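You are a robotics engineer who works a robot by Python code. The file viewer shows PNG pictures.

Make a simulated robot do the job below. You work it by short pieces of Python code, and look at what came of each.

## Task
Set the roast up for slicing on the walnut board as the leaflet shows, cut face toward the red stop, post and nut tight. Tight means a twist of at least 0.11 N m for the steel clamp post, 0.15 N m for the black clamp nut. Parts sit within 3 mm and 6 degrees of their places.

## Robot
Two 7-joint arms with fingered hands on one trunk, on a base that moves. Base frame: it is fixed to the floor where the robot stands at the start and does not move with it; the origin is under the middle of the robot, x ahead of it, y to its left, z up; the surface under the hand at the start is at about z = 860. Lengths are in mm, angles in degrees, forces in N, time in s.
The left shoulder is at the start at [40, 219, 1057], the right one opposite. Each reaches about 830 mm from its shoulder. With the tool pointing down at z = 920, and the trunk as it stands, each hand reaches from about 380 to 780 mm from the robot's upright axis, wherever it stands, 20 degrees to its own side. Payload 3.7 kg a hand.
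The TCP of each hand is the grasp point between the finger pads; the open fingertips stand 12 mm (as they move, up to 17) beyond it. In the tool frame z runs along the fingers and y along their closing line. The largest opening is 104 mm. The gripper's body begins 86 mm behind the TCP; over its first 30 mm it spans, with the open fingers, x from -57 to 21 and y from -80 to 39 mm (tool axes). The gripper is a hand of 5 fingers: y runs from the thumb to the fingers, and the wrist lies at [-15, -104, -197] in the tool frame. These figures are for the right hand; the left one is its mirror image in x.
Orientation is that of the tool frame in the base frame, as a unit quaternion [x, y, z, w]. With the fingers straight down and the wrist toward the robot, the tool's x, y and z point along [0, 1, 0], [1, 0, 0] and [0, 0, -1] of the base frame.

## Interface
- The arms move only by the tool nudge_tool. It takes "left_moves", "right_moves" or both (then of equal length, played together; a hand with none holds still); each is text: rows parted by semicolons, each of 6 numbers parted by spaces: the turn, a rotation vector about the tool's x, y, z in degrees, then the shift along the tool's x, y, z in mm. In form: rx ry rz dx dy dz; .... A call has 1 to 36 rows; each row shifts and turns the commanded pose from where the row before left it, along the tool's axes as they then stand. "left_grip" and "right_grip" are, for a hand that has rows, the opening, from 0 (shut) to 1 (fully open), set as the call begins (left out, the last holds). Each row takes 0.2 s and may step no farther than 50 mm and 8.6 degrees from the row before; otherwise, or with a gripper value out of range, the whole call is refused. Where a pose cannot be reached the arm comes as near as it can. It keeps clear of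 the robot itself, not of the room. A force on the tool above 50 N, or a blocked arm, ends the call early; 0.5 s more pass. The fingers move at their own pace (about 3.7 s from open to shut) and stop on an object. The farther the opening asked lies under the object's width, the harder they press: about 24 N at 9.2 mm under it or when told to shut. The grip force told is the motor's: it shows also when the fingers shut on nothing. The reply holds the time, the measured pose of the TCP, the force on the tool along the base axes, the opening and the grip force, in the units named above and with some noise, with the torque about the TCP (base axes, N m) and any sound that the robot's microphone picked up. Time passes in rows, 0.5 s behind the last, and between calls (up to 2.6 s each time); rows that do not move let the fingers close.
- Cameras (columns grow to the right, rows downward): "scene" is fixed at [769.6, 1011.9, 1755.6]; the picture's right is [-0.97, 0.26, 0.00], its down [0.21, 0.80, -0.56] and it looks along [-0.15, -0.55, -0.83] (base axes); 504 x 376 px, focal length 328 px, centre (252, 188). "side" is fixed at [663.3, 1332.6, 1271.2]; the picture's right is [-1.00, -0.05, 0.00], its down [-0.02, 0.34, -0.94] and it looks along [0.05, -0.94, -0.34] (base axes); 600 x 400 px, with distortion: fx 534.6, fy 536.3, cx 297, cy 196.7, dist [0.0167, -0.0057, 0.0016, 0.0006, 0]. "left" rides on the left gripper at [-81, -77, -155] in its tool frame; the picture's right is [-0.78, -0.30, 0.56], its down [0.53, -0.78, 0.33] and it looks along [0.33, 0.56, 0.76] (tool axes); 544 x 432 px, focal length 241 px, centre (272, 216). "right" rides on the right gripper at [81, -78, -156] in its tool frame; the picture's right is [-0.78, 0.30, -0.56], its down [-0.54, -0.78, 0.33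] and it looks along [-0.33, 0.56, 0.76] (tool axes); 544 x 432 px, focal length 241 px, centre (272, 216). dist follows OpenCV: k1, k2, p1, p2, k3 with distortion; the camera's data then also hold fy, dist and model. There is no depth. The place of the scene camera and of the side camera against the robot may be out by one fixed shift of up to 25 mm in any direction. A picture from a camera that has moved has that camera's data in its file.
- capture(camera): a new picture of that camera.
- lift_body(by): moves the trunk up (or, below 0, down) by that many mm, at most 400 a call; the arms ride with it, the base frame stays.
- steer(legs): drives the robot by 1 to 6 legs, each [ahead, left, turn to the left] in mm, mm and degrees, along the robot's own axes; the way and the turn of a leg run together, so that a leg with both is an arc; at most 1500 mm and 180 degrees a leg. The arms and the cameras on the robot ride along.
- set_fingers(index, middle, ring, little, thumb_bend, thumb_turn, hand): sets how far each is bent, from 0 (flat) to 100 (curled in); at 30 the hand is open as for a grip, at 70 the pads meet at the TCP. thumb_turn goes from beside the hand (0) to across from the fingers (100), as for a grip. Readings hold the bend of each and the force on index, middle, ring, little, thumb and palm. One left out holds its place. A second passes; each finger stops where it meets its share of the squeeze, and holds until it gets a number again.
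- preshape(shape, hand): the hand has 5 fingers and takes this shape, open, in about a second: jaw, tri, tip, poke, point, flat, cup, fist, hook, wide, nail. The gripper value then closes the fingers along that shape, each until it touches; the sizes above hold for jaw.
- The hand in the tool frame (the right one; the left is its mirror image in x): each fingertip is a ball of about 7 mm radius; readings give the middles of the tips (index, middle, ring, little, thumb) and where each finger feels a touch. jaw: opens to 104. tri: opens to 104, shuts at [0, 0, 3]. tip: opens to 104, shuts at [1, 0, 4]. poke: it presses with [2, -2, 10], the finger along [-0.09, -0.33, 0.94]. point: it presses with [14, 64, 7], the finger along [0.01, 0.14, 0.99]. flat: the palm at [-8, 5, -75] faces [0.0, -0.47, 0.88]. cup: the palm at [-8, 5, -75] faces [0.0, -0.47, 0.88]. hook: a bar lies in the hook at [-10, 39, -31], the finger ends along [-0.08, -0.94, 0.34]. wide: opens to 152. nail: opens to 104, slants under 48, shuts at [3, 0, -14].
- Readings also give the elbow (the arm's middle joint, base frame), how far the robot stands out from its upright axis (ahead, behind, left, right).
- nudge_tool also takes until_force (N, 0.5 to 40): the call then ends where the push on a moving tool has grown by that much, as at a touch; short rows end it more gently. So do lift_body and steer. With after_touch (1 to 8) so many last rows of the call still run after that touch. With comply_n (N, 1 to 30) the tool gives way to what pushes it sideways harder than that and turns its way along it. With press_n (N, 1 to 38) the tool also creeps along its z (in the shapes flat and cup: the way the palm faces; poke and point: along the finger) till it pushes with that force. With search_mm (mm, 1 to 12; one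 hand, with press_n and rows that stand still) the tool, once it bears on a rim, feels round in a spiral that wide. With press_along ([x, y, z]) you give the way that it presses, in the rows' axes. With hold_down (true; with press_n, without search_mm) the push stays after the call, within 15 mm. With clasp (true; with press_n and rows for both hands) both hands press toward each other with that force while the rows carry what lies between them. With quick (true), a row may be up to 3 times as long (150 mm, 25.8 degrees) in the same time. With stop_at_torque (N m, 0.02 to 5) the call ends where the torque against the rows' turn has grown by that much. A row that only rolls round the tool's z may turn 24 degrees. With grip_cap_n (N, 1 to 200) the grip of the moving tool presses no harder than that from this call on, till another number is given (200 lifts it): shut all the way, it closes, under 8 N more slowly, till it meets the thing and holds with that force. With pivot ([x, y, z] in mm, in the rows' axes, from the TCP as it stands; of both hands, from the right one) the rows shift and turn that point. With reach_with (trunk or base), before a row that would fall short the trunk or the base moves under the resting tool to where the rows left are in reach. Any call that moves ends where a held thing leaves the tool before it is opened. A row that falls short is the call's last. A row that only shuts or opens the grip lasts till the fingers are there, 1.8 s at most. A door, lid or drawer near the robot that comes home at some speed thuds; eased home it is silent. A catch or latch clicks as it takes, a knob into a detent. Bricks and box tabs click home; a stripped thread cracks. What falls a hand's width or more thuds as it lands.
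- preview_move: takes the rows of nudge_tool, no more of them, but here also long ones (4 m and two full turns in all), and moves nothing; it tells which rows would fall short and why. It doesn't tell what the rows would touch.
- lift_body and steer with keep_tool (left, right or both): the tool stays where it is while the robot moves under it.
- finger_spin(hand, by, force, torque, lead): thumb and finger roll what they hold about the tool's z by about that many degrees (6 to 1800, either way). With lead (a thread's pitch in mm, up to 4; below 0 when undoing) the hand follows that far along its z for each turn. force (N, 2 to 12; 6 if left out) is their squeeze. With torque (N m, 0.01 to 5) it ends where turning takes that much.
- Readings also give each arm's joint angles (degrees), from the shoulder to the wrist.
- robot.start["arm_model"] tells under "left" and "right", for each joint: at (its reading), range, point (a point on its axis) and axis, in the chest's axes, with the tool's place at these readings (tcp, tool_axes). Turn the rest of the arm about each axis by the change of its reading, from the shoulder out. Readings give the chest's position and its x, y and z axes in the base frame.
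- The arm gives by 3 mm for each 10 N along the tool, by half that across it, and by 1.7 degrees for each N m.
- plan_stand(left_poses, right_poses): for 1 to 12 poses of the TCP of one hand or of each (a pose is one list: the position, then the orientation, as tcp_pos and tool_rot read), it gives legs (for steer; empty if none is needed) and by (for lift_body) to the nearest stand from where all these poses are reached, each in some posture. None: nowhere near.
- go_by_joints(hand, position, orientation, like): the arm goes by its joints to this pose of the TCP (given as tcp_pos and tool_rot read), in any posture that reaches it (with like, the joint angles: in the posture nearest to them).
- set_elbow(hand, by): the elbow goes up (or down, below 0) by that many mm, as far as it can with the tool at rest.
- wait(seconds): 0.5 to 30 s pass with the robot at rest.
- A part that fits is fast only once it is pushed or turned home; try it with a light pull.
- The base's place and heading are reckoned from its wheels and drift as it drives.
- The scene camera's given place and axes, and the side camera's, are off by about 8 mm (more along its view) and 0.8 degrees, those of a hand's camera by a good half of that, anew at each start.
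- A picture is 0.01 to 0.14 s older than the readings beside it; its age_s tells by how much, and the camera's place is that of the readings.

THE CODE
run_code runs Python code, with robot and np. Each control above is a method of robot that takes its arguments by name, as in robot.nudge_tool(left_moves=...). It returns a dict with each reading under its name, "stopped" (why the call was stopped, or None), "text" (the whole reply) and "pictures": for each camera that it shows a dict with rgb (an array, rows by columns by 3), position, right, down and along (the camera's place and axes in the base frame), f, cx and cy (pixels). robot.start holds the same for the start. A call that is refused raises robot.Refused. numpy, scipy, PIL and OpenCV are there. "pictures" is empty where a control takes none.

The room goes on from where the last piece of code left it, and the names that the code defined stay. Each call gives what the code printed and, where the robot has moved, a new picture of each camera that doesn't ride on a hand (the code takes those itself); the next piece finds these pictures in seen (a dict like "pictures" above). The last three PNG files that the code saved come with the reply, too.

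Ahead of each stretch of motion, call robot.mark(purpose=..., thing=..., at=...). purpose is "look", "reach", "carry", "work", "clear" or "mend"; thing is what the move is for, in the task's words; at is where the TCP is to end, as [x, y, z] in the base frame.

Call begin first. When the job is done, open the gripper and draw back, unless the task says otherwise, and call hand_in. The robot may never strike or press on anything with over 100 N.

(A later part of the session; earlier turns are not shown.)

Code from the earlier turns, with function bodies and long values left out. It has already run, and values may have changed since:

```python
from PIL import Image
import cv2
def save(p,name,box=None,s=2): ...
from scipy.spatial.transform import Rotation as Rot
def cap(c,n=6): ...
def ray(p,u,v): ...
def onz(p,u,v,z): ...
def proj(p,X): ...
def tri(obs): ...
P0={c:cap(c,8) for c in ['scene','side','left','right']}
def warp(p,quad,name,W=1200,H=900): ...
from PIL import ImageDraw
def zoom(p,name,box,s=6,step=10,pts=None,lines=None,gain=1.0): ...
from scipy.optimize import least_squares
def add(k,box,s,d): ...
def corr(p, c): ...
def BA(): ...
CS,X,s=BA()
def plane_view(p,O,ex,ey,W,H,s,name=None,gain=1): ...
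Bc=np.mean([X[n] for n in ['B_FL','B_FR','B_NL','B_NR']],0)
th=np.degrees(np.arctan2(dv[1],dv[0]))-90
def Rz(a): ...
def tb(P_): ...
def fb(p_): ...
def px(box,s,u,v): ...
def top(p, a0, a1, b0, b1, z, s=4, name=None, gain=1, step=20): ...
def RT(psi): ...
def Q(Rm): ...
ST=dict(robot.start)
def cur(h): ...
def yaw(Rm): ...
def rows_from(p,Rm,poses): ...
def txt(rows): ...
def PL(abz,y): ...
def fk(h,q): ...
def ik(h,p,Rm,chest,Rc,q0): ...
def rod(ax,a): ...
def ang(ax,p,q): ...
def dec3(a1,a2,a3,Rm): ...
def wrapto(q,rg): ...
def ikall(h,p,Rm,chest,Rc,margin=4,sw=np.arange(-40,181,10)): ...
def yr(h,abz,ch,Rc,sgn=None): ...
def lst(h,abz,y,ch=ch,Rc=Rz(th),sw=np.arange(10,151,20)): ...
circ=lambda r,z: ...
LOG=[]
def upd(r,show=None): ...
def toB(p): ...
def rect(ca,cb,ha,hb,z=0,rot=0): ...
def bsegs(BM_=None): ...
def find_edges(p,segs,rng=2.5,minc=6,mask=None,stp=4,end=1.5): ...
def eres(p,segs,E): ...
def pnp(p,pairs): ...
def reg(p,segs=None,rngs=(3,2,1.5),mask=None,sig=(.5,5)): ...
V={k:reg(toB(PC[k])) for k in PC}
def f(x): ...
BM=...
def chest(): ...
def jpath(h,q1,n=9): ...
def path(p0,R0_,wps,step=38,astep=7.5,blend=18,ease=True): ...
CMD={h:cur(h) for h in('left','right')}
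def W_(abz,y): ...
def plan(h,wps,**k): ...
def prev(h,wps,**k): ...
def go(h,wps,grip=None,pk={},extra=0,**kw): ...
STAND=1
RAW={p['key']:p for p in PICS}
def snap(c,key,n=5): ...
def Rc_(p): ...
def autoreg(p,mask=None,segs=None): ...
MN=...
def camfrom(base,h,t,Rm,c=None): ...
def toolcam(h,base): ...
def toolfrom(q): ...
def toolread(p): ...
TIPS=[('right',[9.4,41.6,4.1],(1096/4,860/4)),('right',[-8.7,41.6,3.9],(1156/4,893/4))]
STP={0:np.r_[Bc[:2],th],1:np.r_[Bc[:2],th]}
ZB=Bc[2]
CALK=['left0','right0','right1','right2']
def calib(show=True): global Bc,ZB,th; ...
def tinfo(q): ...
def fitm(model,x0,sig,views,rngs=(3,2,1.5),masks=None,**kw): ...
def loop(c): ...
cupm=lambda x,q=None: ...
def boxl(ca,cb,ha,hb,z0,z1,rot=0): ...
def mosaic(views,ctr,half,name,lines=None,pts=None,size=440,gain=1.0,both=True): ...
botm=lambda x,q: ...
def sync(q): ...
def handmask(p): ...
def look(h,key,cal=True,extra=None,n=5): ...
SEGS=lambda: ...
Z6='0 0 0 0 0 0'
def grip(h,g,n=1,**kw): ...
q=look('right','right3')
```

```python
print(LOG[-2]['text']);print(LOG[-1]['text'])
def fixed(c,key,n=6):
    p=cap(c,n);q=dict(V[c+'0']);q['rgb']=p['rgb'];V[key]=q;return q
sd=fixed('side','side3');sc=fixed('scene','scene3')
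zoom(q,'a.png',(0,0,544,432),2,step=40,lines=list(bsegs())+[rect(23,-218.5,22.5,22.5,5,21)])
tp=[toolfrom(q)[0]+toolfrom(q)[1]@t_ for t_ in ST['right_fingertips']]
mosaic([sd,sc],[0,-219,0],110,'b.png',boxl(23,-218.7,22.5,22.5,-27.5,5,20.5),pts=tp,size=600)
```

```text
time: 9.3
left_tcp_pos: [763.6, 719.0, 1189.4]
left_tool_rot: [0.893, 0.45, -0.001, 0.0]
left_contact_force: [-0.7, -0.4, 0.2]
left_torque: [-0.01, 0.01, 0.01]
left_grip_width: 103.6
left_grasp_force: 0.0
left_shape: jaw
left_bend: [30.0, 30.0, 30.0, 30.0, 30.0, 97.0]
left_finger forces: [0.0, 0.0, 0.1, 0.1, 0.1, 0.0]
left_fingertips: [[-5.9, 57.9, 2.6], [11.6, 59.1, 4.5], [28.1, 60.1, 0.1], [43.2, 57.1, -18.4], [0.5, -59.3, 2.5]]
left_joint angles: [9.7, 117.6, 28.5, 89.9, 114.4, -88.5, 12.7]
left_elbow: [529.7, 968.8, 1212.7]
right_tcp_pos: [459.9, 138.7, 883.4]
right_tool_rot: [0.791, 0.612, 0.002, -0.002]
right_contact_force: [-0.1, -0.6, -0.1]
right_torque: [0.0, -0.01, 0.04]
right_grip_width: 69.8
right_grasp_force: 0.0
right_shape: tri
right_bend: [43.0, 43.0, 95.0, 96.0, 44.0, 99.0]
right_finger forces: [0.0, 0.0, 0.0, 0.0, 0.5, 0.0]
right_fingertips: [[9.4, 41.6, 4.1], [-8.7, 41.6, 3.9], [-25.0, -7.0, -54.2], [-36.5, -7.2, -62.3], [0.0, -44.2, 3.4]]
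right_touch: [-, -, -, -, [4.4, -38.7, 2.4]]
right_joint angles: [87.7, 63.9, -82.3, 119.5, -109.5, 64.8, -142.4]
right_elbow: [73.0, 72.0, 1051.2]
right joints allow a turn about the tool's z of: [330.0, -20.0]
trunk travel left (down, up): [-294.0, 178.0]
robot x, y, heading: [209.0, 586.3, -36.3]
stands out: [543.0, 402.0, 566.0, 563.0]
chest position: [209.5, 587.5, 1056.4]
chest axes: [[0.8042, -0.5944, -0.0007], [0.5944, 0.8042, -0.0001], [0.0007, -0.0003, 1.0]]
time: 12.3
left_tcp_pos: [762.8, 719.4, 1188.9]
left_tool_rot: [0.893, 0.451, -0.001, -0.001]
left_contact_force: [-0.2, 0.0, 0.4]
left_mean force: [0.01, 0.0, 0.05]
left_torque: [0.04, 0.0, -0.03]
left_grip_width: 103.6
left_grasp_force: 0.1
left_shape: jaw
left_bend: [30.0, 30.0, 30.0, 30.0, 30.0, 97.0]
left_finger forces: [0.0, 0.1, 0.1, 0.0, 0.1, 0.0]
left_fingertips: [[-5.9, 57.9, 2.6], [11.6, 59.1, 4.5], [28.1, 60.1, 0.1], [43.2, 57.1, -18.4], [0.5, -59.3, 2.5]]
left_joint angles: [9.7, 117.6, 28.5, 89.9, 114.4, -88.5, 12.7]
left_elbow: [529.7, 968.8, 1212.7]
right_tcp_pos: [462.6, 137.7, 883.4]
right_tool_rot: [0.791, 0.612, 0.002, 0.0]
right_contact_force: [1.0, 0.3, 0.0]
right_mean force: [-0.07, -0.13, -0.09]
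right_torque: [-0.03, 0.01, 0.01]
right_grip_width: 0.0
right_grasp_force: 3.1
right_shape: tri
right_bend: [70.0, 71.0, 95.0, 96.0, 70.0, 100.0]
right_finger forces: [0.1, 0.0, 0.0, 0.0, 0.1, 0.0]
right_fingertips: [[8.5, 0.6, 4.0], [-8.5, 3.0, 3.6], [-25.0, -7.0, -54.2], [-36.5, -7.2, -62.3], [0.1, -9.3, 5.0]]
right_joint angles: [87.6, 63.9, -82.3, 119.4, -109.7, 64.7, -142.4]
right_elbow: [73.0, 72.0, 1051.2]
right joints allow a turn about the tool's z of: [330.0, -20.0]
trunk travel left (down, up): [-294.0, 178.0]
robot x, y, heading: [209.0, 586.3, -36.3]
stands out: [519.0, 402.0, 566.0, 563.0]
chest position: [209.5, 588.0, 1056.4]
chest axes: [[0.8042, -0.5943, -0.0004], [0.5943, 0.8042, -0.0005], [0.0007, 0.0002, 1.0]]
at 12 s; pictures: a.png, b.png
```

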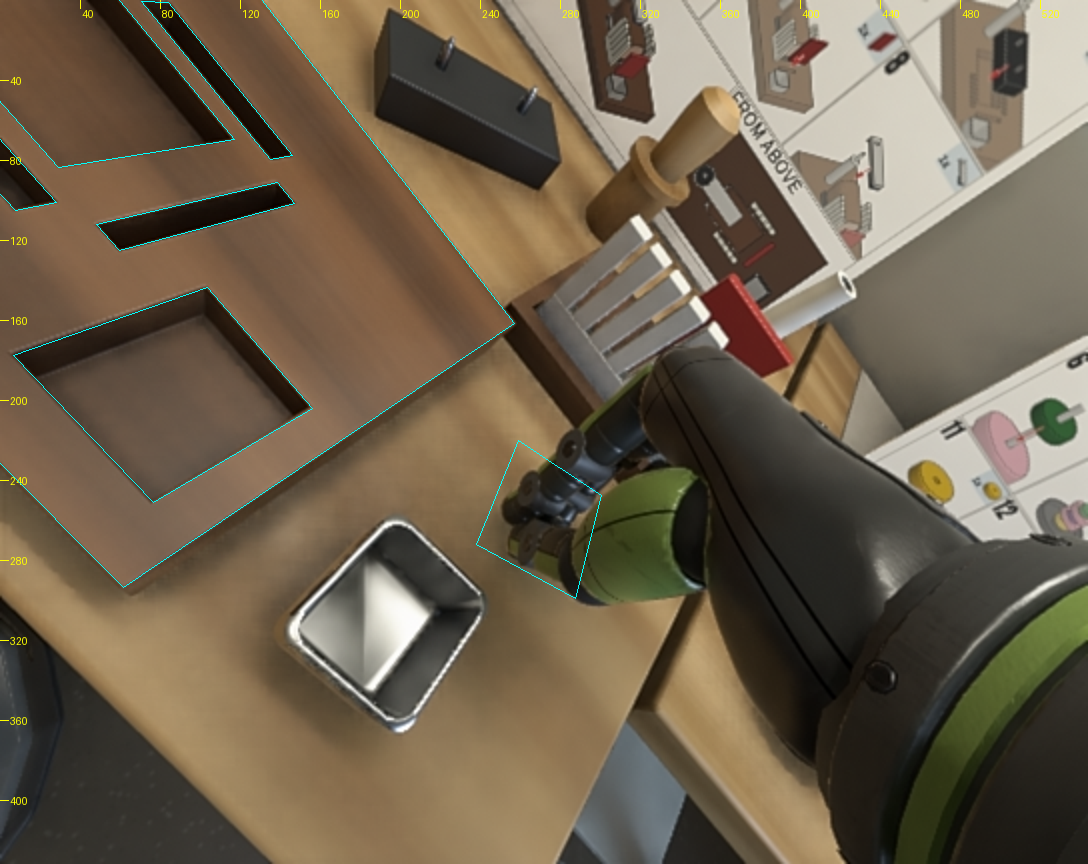

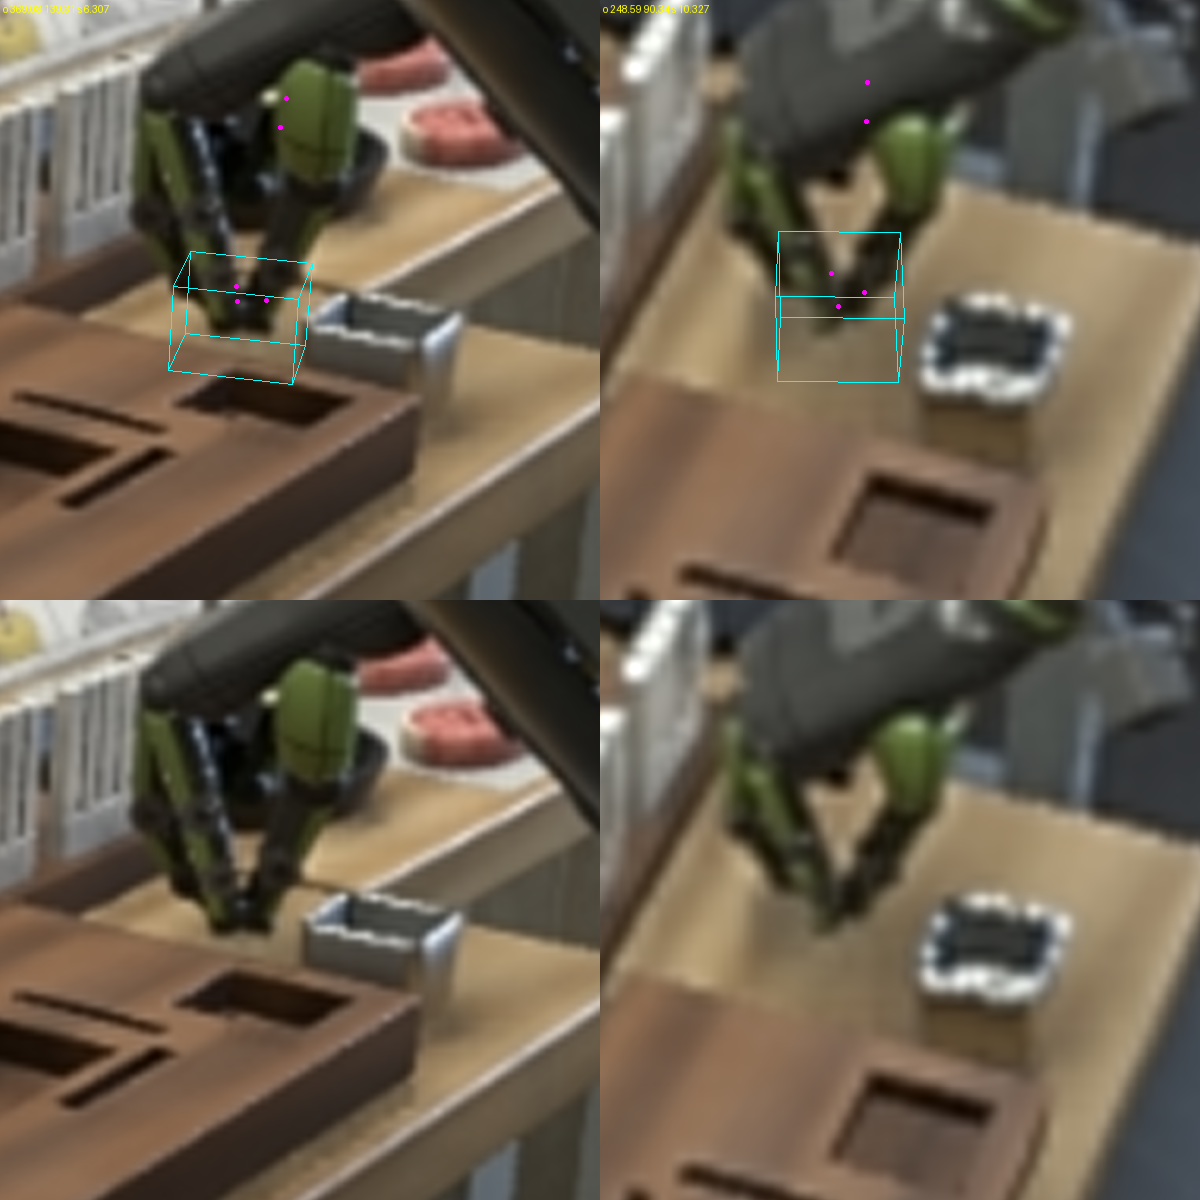

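```python
c4=np.array([onz(q,u/2,v/2,5) for u,v in [(395,510),(494,602),(402,737),(279,629)]]);print(c4,c4.mean(0))
d=c4[1]-c4[2]+c4[0]-c4[3];r0=np.degrees(np.arctan2(d[1],d[0]));print(r0)
q['mask']=None
xc=fitm(cupm,[*c4.mean(0)[:2],5,r0,22.5],[3,3,.1,3,1],[q],rngs=(1.5,1,1),end=8)
mosaic([q,sd,sc],[*xc[:2],-8],45,'a.png',boxl(*xc[:2],22.5,22.5,-27.5,5,xc[3]))
```

```text
[[ -19.68 -178.16    5.  ]
 [ -14.84 -223.4     5.  ]
 [ -60.29 -227.08    5.  ]
 [ -63.68 -181.86    5.  ]] [ -39.62 -202.62    5.  ]
4.72161591759055
fit [ -39.53 -202.69    5.      4.97   22.27] n [58] med 0.12
at 12 s; pictures: a.png
```

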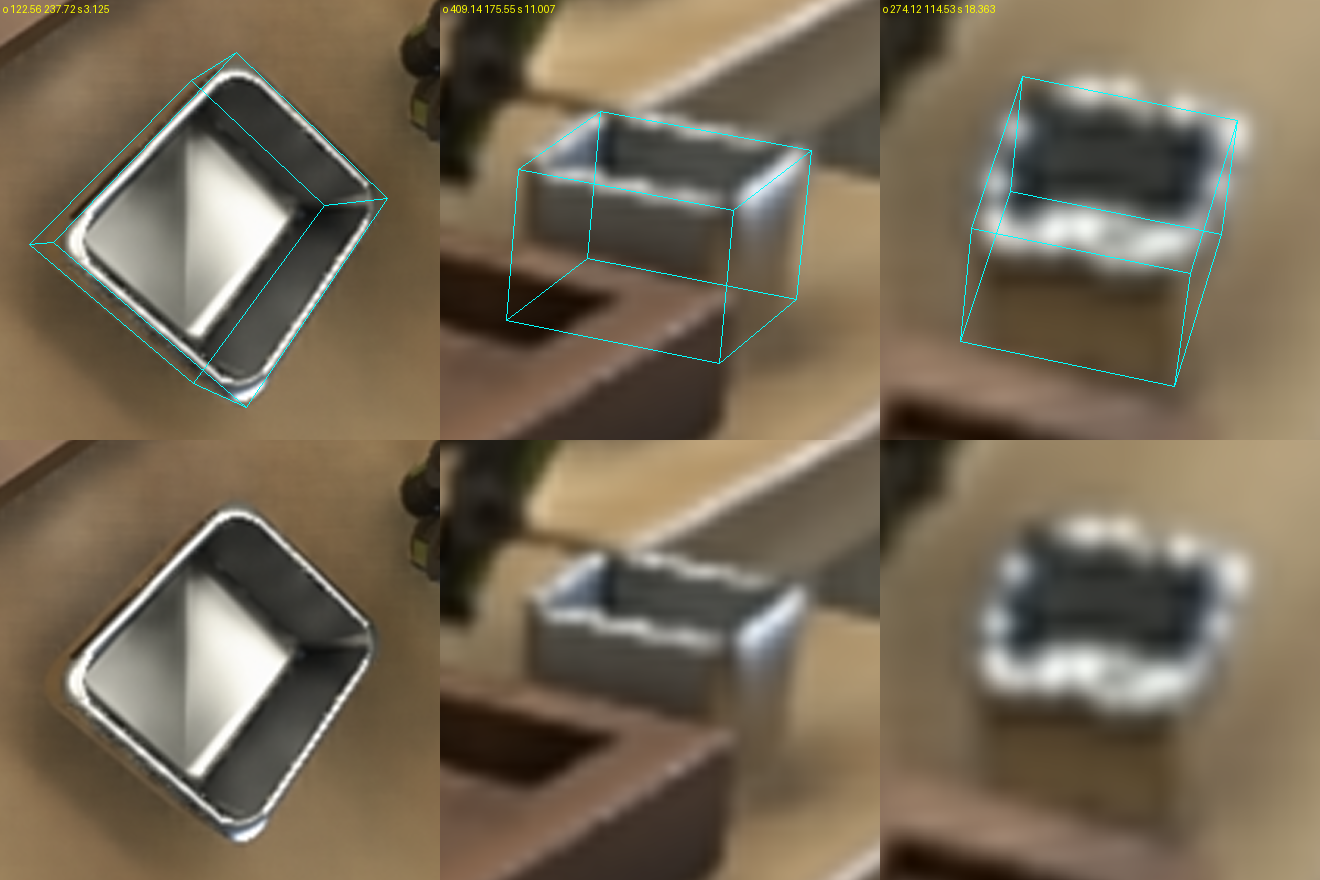

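```python
q['mask']=handmask(q);sync(q)
robot.mark(purpose='mend',thing='steel drip cup',at=list(fb([-39.6,-202.7,2.5])))
go('right',[W_([18,-217,30],19),W_([-39.6,-202.7,28],5)],grip=0.68,pk=dict(step=14,blend=6))
if ST['right_grip_width']>55:
    go('right',[W_([-39.6,-202.7,2.5],5)],pk=dict(step=14))
q=look('right','right4',extra=[boxl(*xc[:2],26,26,-27.5,5,xc[3])])
def tipsB(q): t,Rm=toolfrom(q);return [t+Rm@t_ for t_ in ST[q['cam']+'_fingertips']]
mosaic([q],[*xc[:2],-8],55,'a.png',boxl(*xc[:2],22.5,22.5,-27.5,5,xc[3]),pts=tipsB(q),size=500)
```

```text
t 14.4 stop None {"right joints allow a turn about the tool's z of": [310.0, -40.0]}
 tcp [ -39.51 -202.01   27.77] yaw 5.20 tilt [0.05 0.1 ] F [ 0.2  -0.11 -0.2 ] T [-0.01  0.01 -0.01]
 w 70.0 gf 0.0 ff [0.0, 0.1, 0.0, 0.0, 0.1, 0.0] q [91.8, 64.1, -79.8, 135.4, -114.6, 81.7, -114.4]
 rows 8 meas-cmd [ 0.09  0.69 -0.23] [ 0.1  -0.05  0.2 ]
t 15.3 stop None {"right joints allow a turn about the tool's z of": [310.0, -40.0]}
 tcp [ -38.1  -202.97    3.37] yaw 5.20 tilt [-0.1   0.05] F [-0.07  0.8   0.  ] T [ 0.03 -0.02  0.01]
 w 70.0 gf 0.0 ff [0.0, 0.0, 0.1, 0.0, 0.1, 0.0] q [88.1, 64.4, -81.8, 135.9, -119.6, 79.3, -113.4]
 rows 2 meas-cmd [ 1.5  -0.27  0.87] [0.05 0.1  0.2 ]
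right4 n 407 med 0.17 c [-0.    0.05  0.06 -0.21  0.12 -0.03]
vis tool [ -38.13 -202.51    1.37] yaw 5.39 tilt [0.22 0.26]
   read [ -37.88 -203.24    2.81] 5.28 cmd [ -39.6 -202.7    2.5] 5.00
at 15 s; pictures: scene, side, a.png
```

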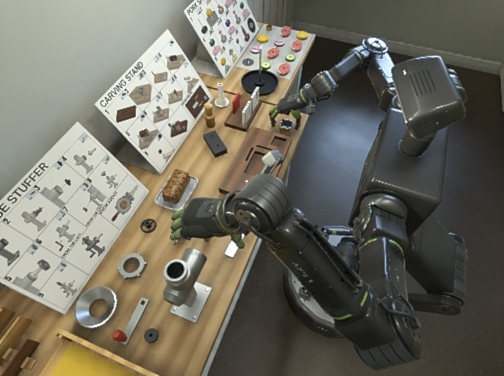

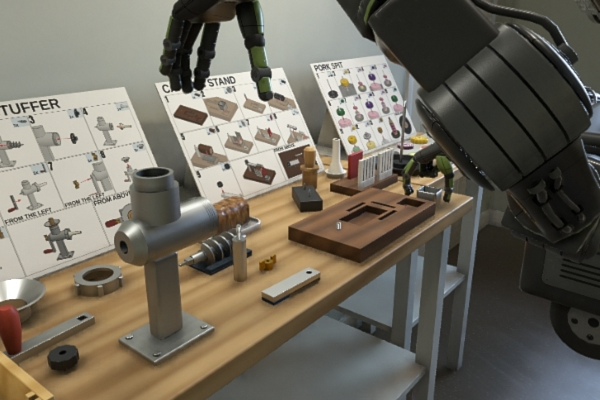

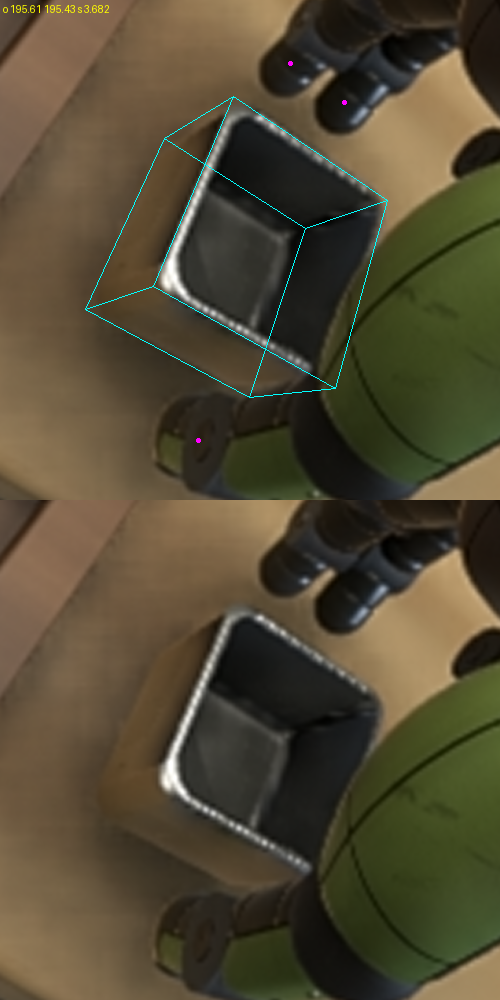

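```python
grip('right',0.2,grip_cap_n=10)
q=look('right','right5',extra=[boxl(*xc[:2],26,26,-27.5,5,xc[3])])
m=np.zeros((432,544),bool);m[:,283:]=True;q['mask']=m
xc=fitm(cupm,[*xc[:2],5,xc[3],22.4],[3,3,.1,3,.3],[q],rngs=(1.5,1,1),end=6)
mosaic([q,fixed('side','side5')],[*xc[:2],-8],45,'a.png',boxl(*xc[:2],22.5,22.5,-27.5,5,xc[3]),pts=tipsB(q),size=500)
```

```text
t 16.8 stop None {'left_mean force': [-0.26, 0.04, -0.12], 'right_mean force': [-0.05, 0.08, 0.32], 'right_touch': [[9.0, 20.1, 3.5], [-8.6, 20.2, 4.1], None, None, [0.5, -24.6, 3.2]], "right joints allow a turn about the tool's z of": [310.0, -40.0]}
 tcp [ -38.14 -203.61    3.27] yaw 5.20 tilt [-0.1   0.05] F [ 0.31  0.95 -0.4 ] T [-0.01  0.01 -0.02]
 w 38.9 gf 9.7 ff [5.2, 4.7, 0.0, 0.0, 9.9, 0.0] q [88.1, 64.6, -81.8, 135.9, -119.6, 79.2, -113.5]
 tips [[9.3, 25.1, 3.8], [-9.8, 24.5, 4.0], [-24.5, -6.4, -60.8], [-35.6, -7.5, -66.3], [0.2, -29.8, 2.7]]
right5 n 406 med 0.16 c [-0.01  0.06  0.06 -0.24  0.11 -0.04]
vis tool [ -38.16 -203.      1.1 ] yaw 5.39 tilt [0.22 0.2 ]
   read [ -37.91 -203.89    2.72] 5.28 cmd [ -39.6 -202.7    2.5] 5.00
fit [ -39.36 -203.64    5.      6.05   22.73] n [20] med 0.03
at 17 s; pictures: scene, side, a.png
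```

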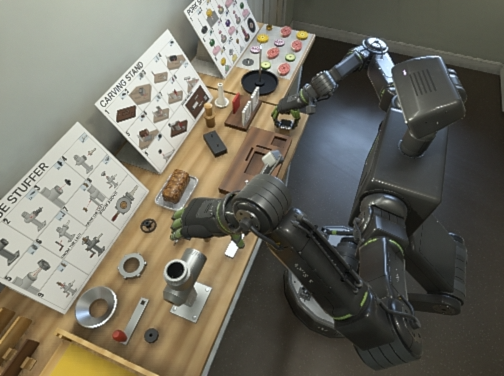

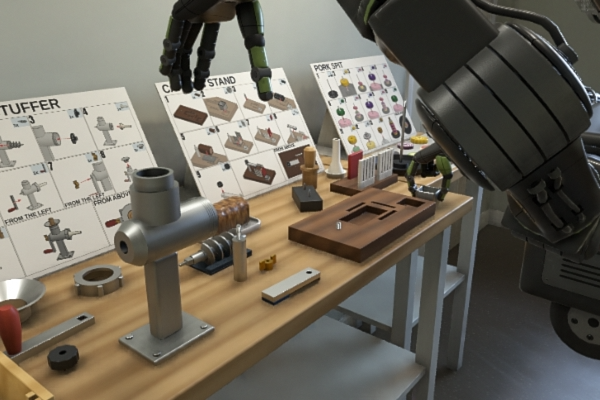

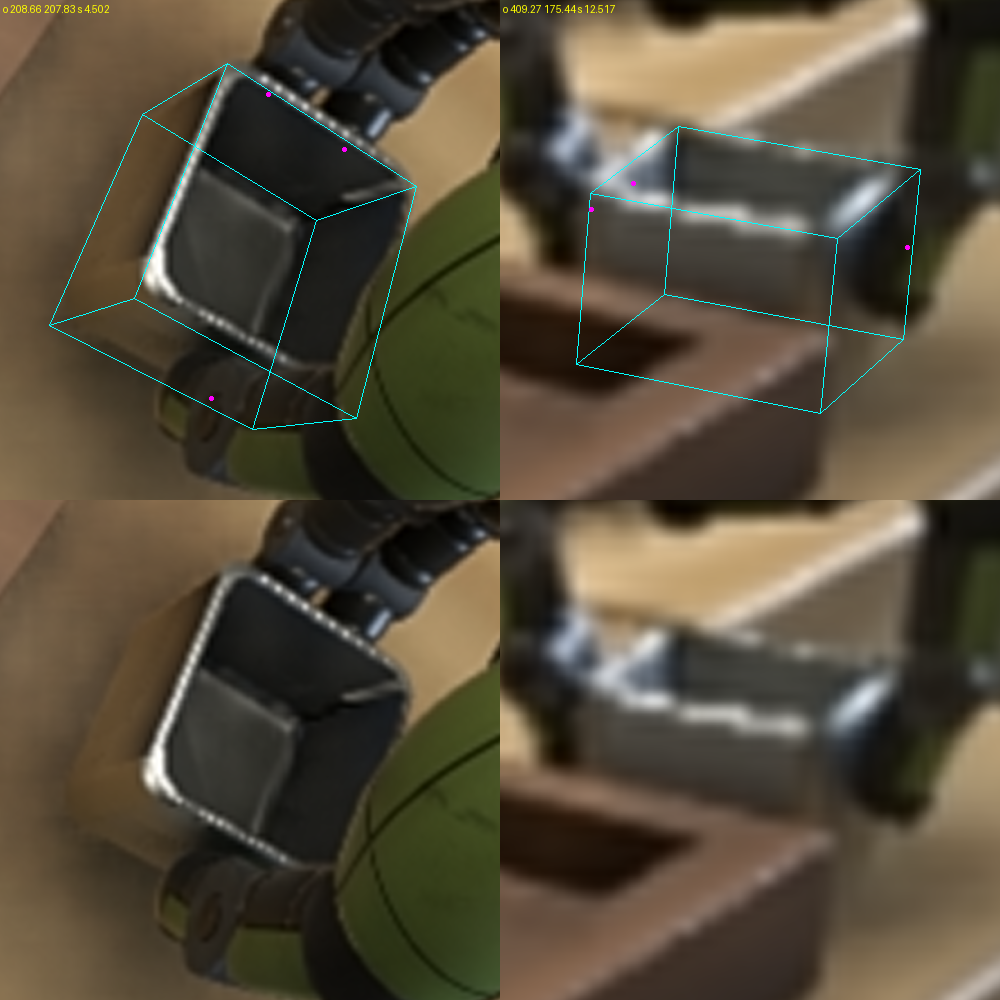

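```python
HELD={}
def hold(q,pos,Ro):
    t,Rm=toolfrom(q);HELD[q['cam']]=(Rm.T@(np.array(pos)-t),Rm.T@Ro);print('held',HELD[q['cam']][0])
def OW(h,pos,rot=0):
    Ro=Rz(rot) if np.isscalar(rot) else rot
    Rm=Ro@HELD[h][1].T;return (fb(np.array(pos)-Rm@HELD[h][0]),Rz(th)@Rm)
def heldpose(q):
    t,Rm=toolfrom(q);p_,R_=HELD[q['cam']];o=t+Rm@p_;Ro=Rm@R_;print('held obj at',o,'rot',Rot.from_matrix(Ro).as_euler('xyz',degrees=True));return o,Ro
def place(L,o,Ro): return [np.array(l)@Ro.T+o for l in L]
hold(q,[-39.6,-203.2,-27.5],Rz(5.8));sync(q)
robot.mark(purpose='carry',thing='steel drip cup',at=list(OW('right',[-40.1,-112.6,-16.5])[0]))
go('right',[OW('right',[-39.6,-203.2,16],5.8),OW('right',[-40.1,-112.6,16]),OW('right',[-40.1,-112.6,3])],pk=dict(step=22,blend=8))
q=look('right','right6',extra=[boxl(-40,-112.6,27,27,0,38)])
o,Ro=heldpose(q);CUP=boxl(0,0,22.5,22.5,0,32.5)
mosaic([q,fixed('side','side6'),fixed('scene','scene6')],o+[0,0,10],50,'a.png',place(CUP,o,Ro)+[rect(*BM[5])])
```

```text
held [-0.16 -1.57 28.59]
t 19.8 stop None {'right_touch': [[10.2, 21.5, 3.5], [-9.9, 20.4, 4.7], None, None, [0.1, -23.8, 3.4]], "right joints allow a turn about the tool's z of": [300.0, -60.0]}
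 tcp [ -39.83 -113.07   33.47] yaw -0.55 tilt [-0.26 -0.25] F [-0.34  0.13 -0.5 ] T [ 0.01 -0.03 -0.01]
 w 39.1 gf 9.7 ff [5.1, 4.7, 0.1, 0.1, 9.8, 0.1] q [94.7, 42.2, -82.1, 132.7, -116.8, 94.9, -93.2]
 rows 9 meas-cmd [-1.18 -0.53  1.87] [-0.43  0.5  -0.14]
right6 n 340 med 0.09 c [-0.05 -0.   -0.02  0.1  -0.17 -0.12]
vis tool [ -40.18 -111.67   33.69] yaw -0.56 tilt [-0.21 -0.4 ]
   read [ -39.3  -112.38   34.04] -0.56 cmd [ -38.65 -112.54   31.6 ] -0.41
held obj at [ -41.85 -112.01    5.11] rot [-0.58  0.45 -0.15]
at 20 s; pictures: scene, side, a.png
```

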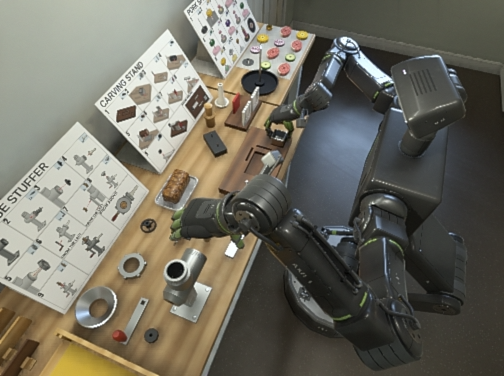

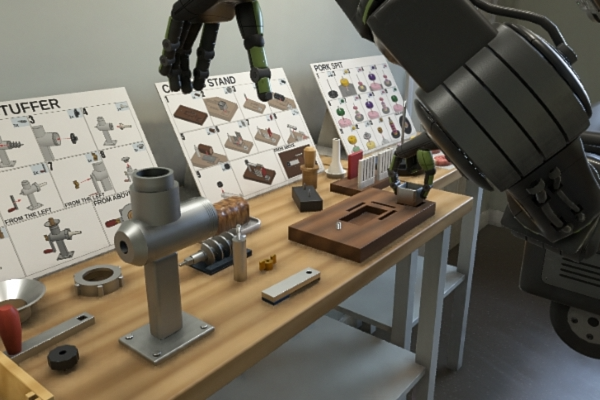

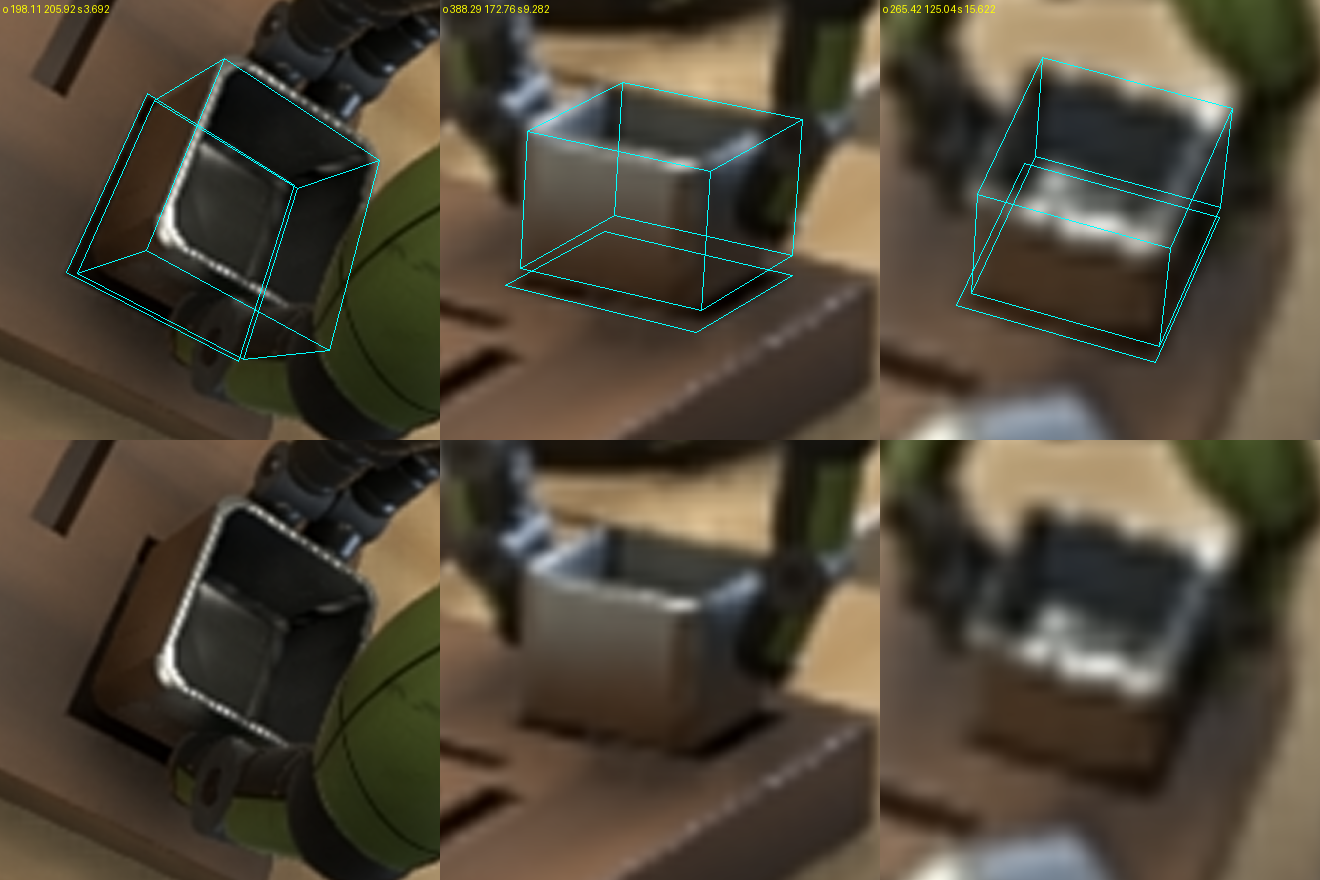

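```python
hold(q,o+[0.9,-0.2,0],Ro);sync(q)
go('right',[OW('right',[-40.1,-112.6,2]),OW('right',[-40.1,-112.6,-19])],pk=dict(step=3.5,blend=0),until_force=4)
q=look('right','right7',extra=[boxl(-40,-112.6,27,27,0,25)],cal=False)
o,Ro=heldpose(q)
mosaic([q,fixed('side','side7'),fixed('scene','scene7')],o+[0,0,15],50,'a.png',place(CUP,o,Ro)+[rect(*BM[5])])
```

```text
held [-0.35 -0.67 28.59]
t 21.0 stop stopped in row 3 (right hand): the force on the tool changed by as much as was asked; the commanded pose now lies on the row's line, as far along as the tool got {'right_touch': [[8.7, 19.7, 4.3], [-9.3, 21.4, 3.2], None, None, [0.6, -25.6, 2.9]], "right joints allow a turn about the tool's z of": [300.0, -60.0], 'stopped in row 3 (right hand)': "the force on the tool changed by as much as was asked; the commanded pose now lies on the row's line, as far along as the tool got"}
 tcp [ -37.59 -112.6    31.67] yaw -0.45 tilt [0.47 0.4 ] F [ 0.29  0.45 -0.1 ] T [0.03 0.01 0.02]
 w 39.2 gf 9.8 ff [5.1, 4.5, 0.0, 0.1, 9.6, 0.0] q [94.0, 42.8, -82.2, 133.4, -118.2, 94.1, -92.8]
 rows 9 meas-cmd [ 1.95 -0.26 22.07] [ 0.22 -0.23 -0.03]
right7 n 343 med 0.10 c [-0.04 -0.01 -0.01  0.11 -0.14 -0.09]
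vis tool [ -38.89 -112.37   31.07] yaw -0.62 tilt [0.55 0.27]
   read [ -38.64 -112.97   31.64] -0.49 cmd [ -37.59 -112.6    31.67] -0.45
held obj at [ -39.28 -112.58    2.47] rot [ 0.09 -0.31 -0.21]
at 21 s; pictures: scene, side, a.png
```

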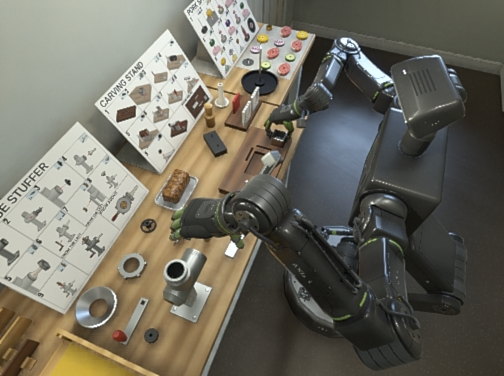

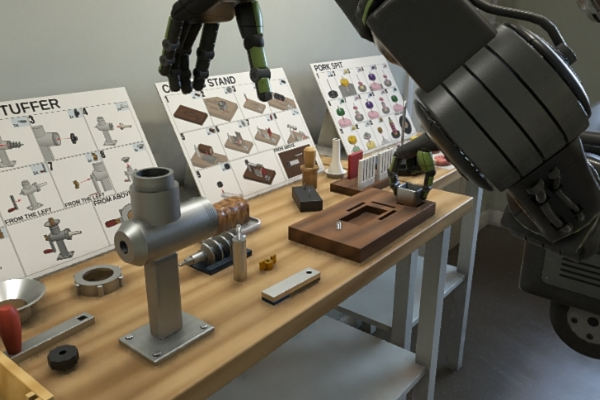

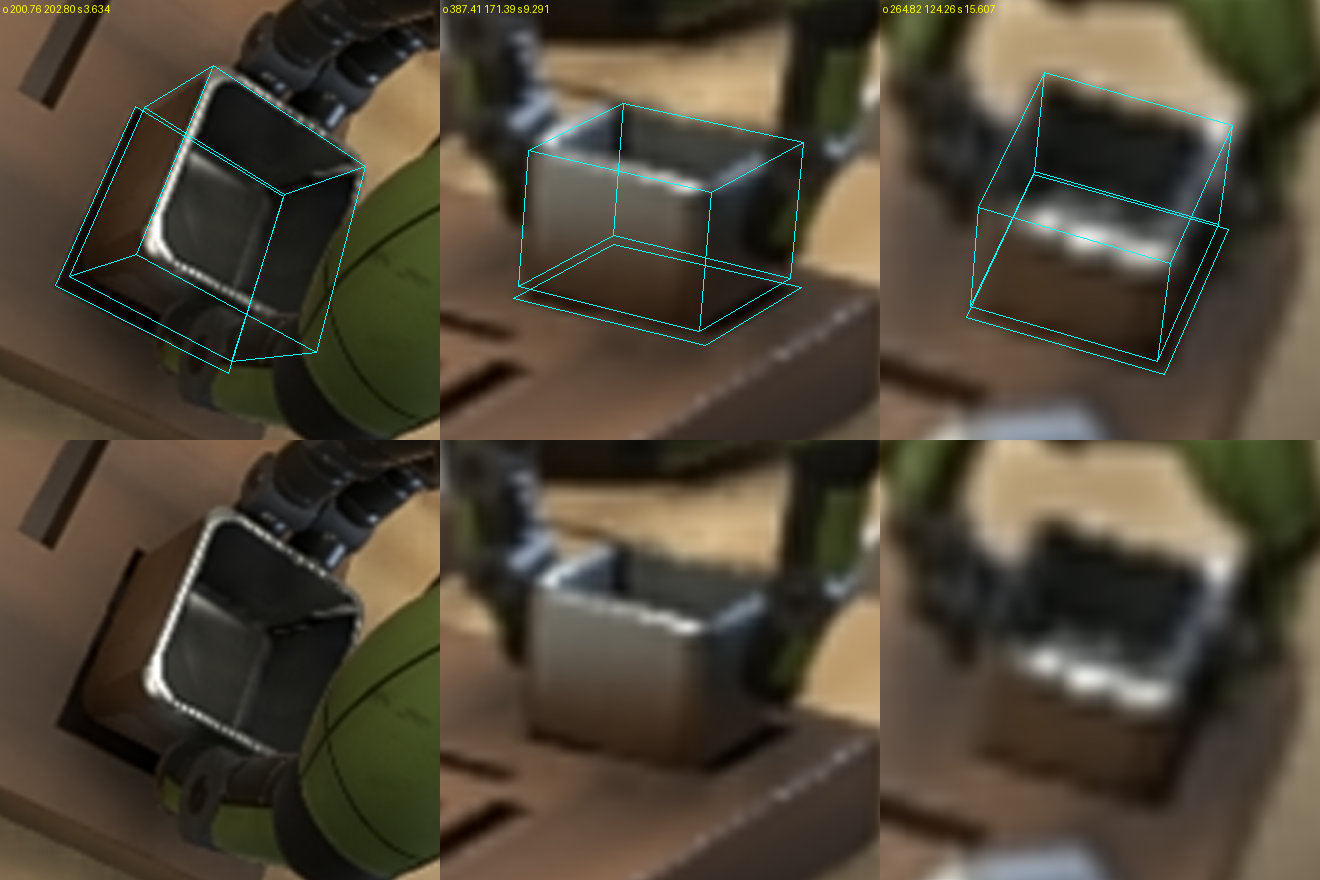

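```python
def rel(h,d,dy=0): return (CMD[h][0]+Rz(th)@np.array(d,float),Rz(dy)@CMD[h][1])
sync(q)
go('right',[rel('right',[-1.5,0,0],0.2),rel('right',[-1.5,0,-6],0.2),rel('right',[-1.0,0,-21],0.2)],pk=dict(step=3,blend=0),until_force=6)
q=look('right','right8',extra=[boxl(-40,-112.6,27,27,0,25)],cal=False)
o,Ro=heldpose(q)
mosaic([q,fixed('side','side7'),fixed('scene','scene7')],o+[0,0,15],50,'a.png',place(CUP,o,Ro)+[rect(*BM[5])])
```

```text
t 23.1 stop stopped in row 8 (right hand): the force on the tool changed by as much as was asked; the commanded pose now lies on the row's line, as far along as the tool got {'right_touch': [[9.3, 20.7, 4.4], [-8.7, 20.3, 2.3], None, None, [0.3, -25.3, 2.4]], "right joints allow a turn about the tool's z of": [300.0, -60.0], 'stopped in row 8 (right hand)': "the force on the tool changed by as much as was asked; the commanded pose now lies on the row's line, as far along as the tool got"}
 tcp [ -40.57 -112.37   21.27] yaw -0.45 tilt [0.47 0.4 ] F [-1.15  0.42 -1.4 ] T [ 0.01 -0.03  0.01]
 w 39.4 gf 10.3 ff [5.2, 4.5, 0.0, 0.0, 10.0, 0.0] q [92.7, 42.9, -83.2, 133.9, -120.1, 93.7, -92.2]
 rows 10 meas-cmd [-0.68  0.   11.19] [ 0.13  0.08 -0.02]
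right8 n 350 med 0.11 c [-0.05 -0.   -0.02  0.09 -0.15 -0.11]
vis tool [ -40.18 -111.93   20.47] yaw -0.62 tilt [0.5 0.3]
   read [ -40.17 -112.95   21.33] -0.49 cmd [ -40.57 -112.37   21.27] -0.45
held obj at [ -40.6  -112.12   -8.13] rot [ 0.12 -0.27 -0.21]
at 23 s; pictures: scene, side, a.png
```

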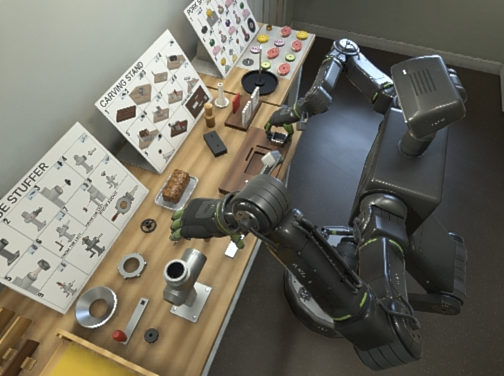

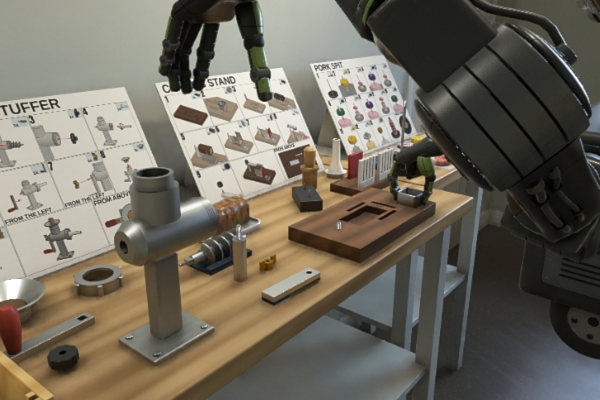

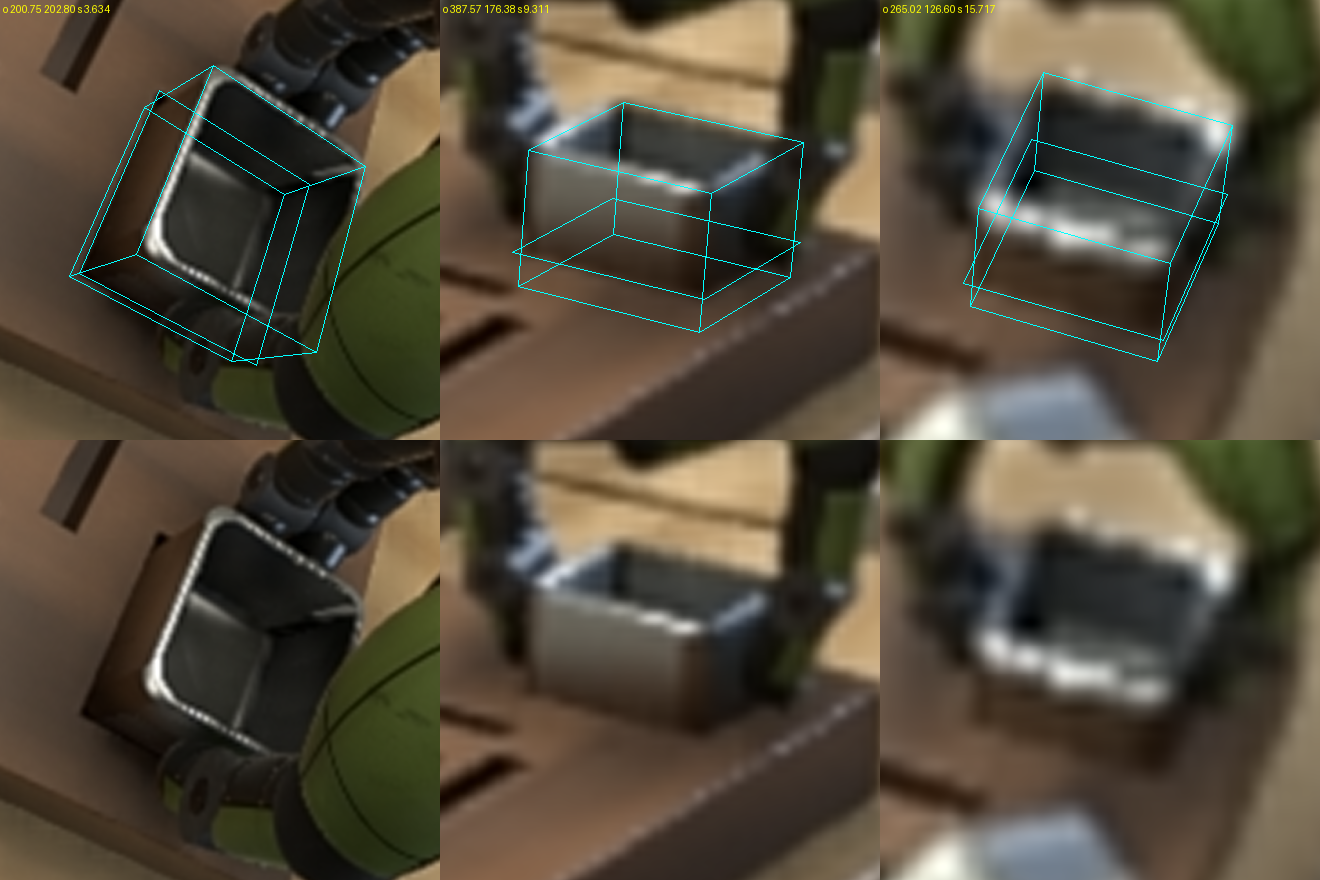

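```python
tp=tipsB(q);print(tp)
mosaic([V['side7']],[-40,-112,20],60,'a.png',[[t_,[t_[0],t_[1],0]] for t_ in [tp[0],tp[1],tp[4]]],pts=tp,size=700,gain=2)
def tipsK(k):
    t,Rm=toolfrom(V[k]);return [t+Rm@t_ for t_ in RAW[k]['st'][RAW[k]['cam']+'_fingertips']]
mosaic([V['side0'],V['scene0']],toolfrom(V['right0'])[0],90,'b.png',pts=tipsK('right0'),size=700,gain=1.6,both=False)
mosaic([V['side0'],V['scene0']],toolfrom(V['left0'])[0],90,'c.png',pts=tipsK('left0'),size=700,gain=1.6,both=False)
```

```text
[array([ -15.15, -102.88,   17.34]), array([ -14.95, -121.38,   17.14]), array([ -45.03, -137.83,   86.29]), array([ -47.21, -149.74,   91.41]), array([ -69.95, -111.39,   17.51])]
at 23 s; pictures: a.png, b.png, c.png
```

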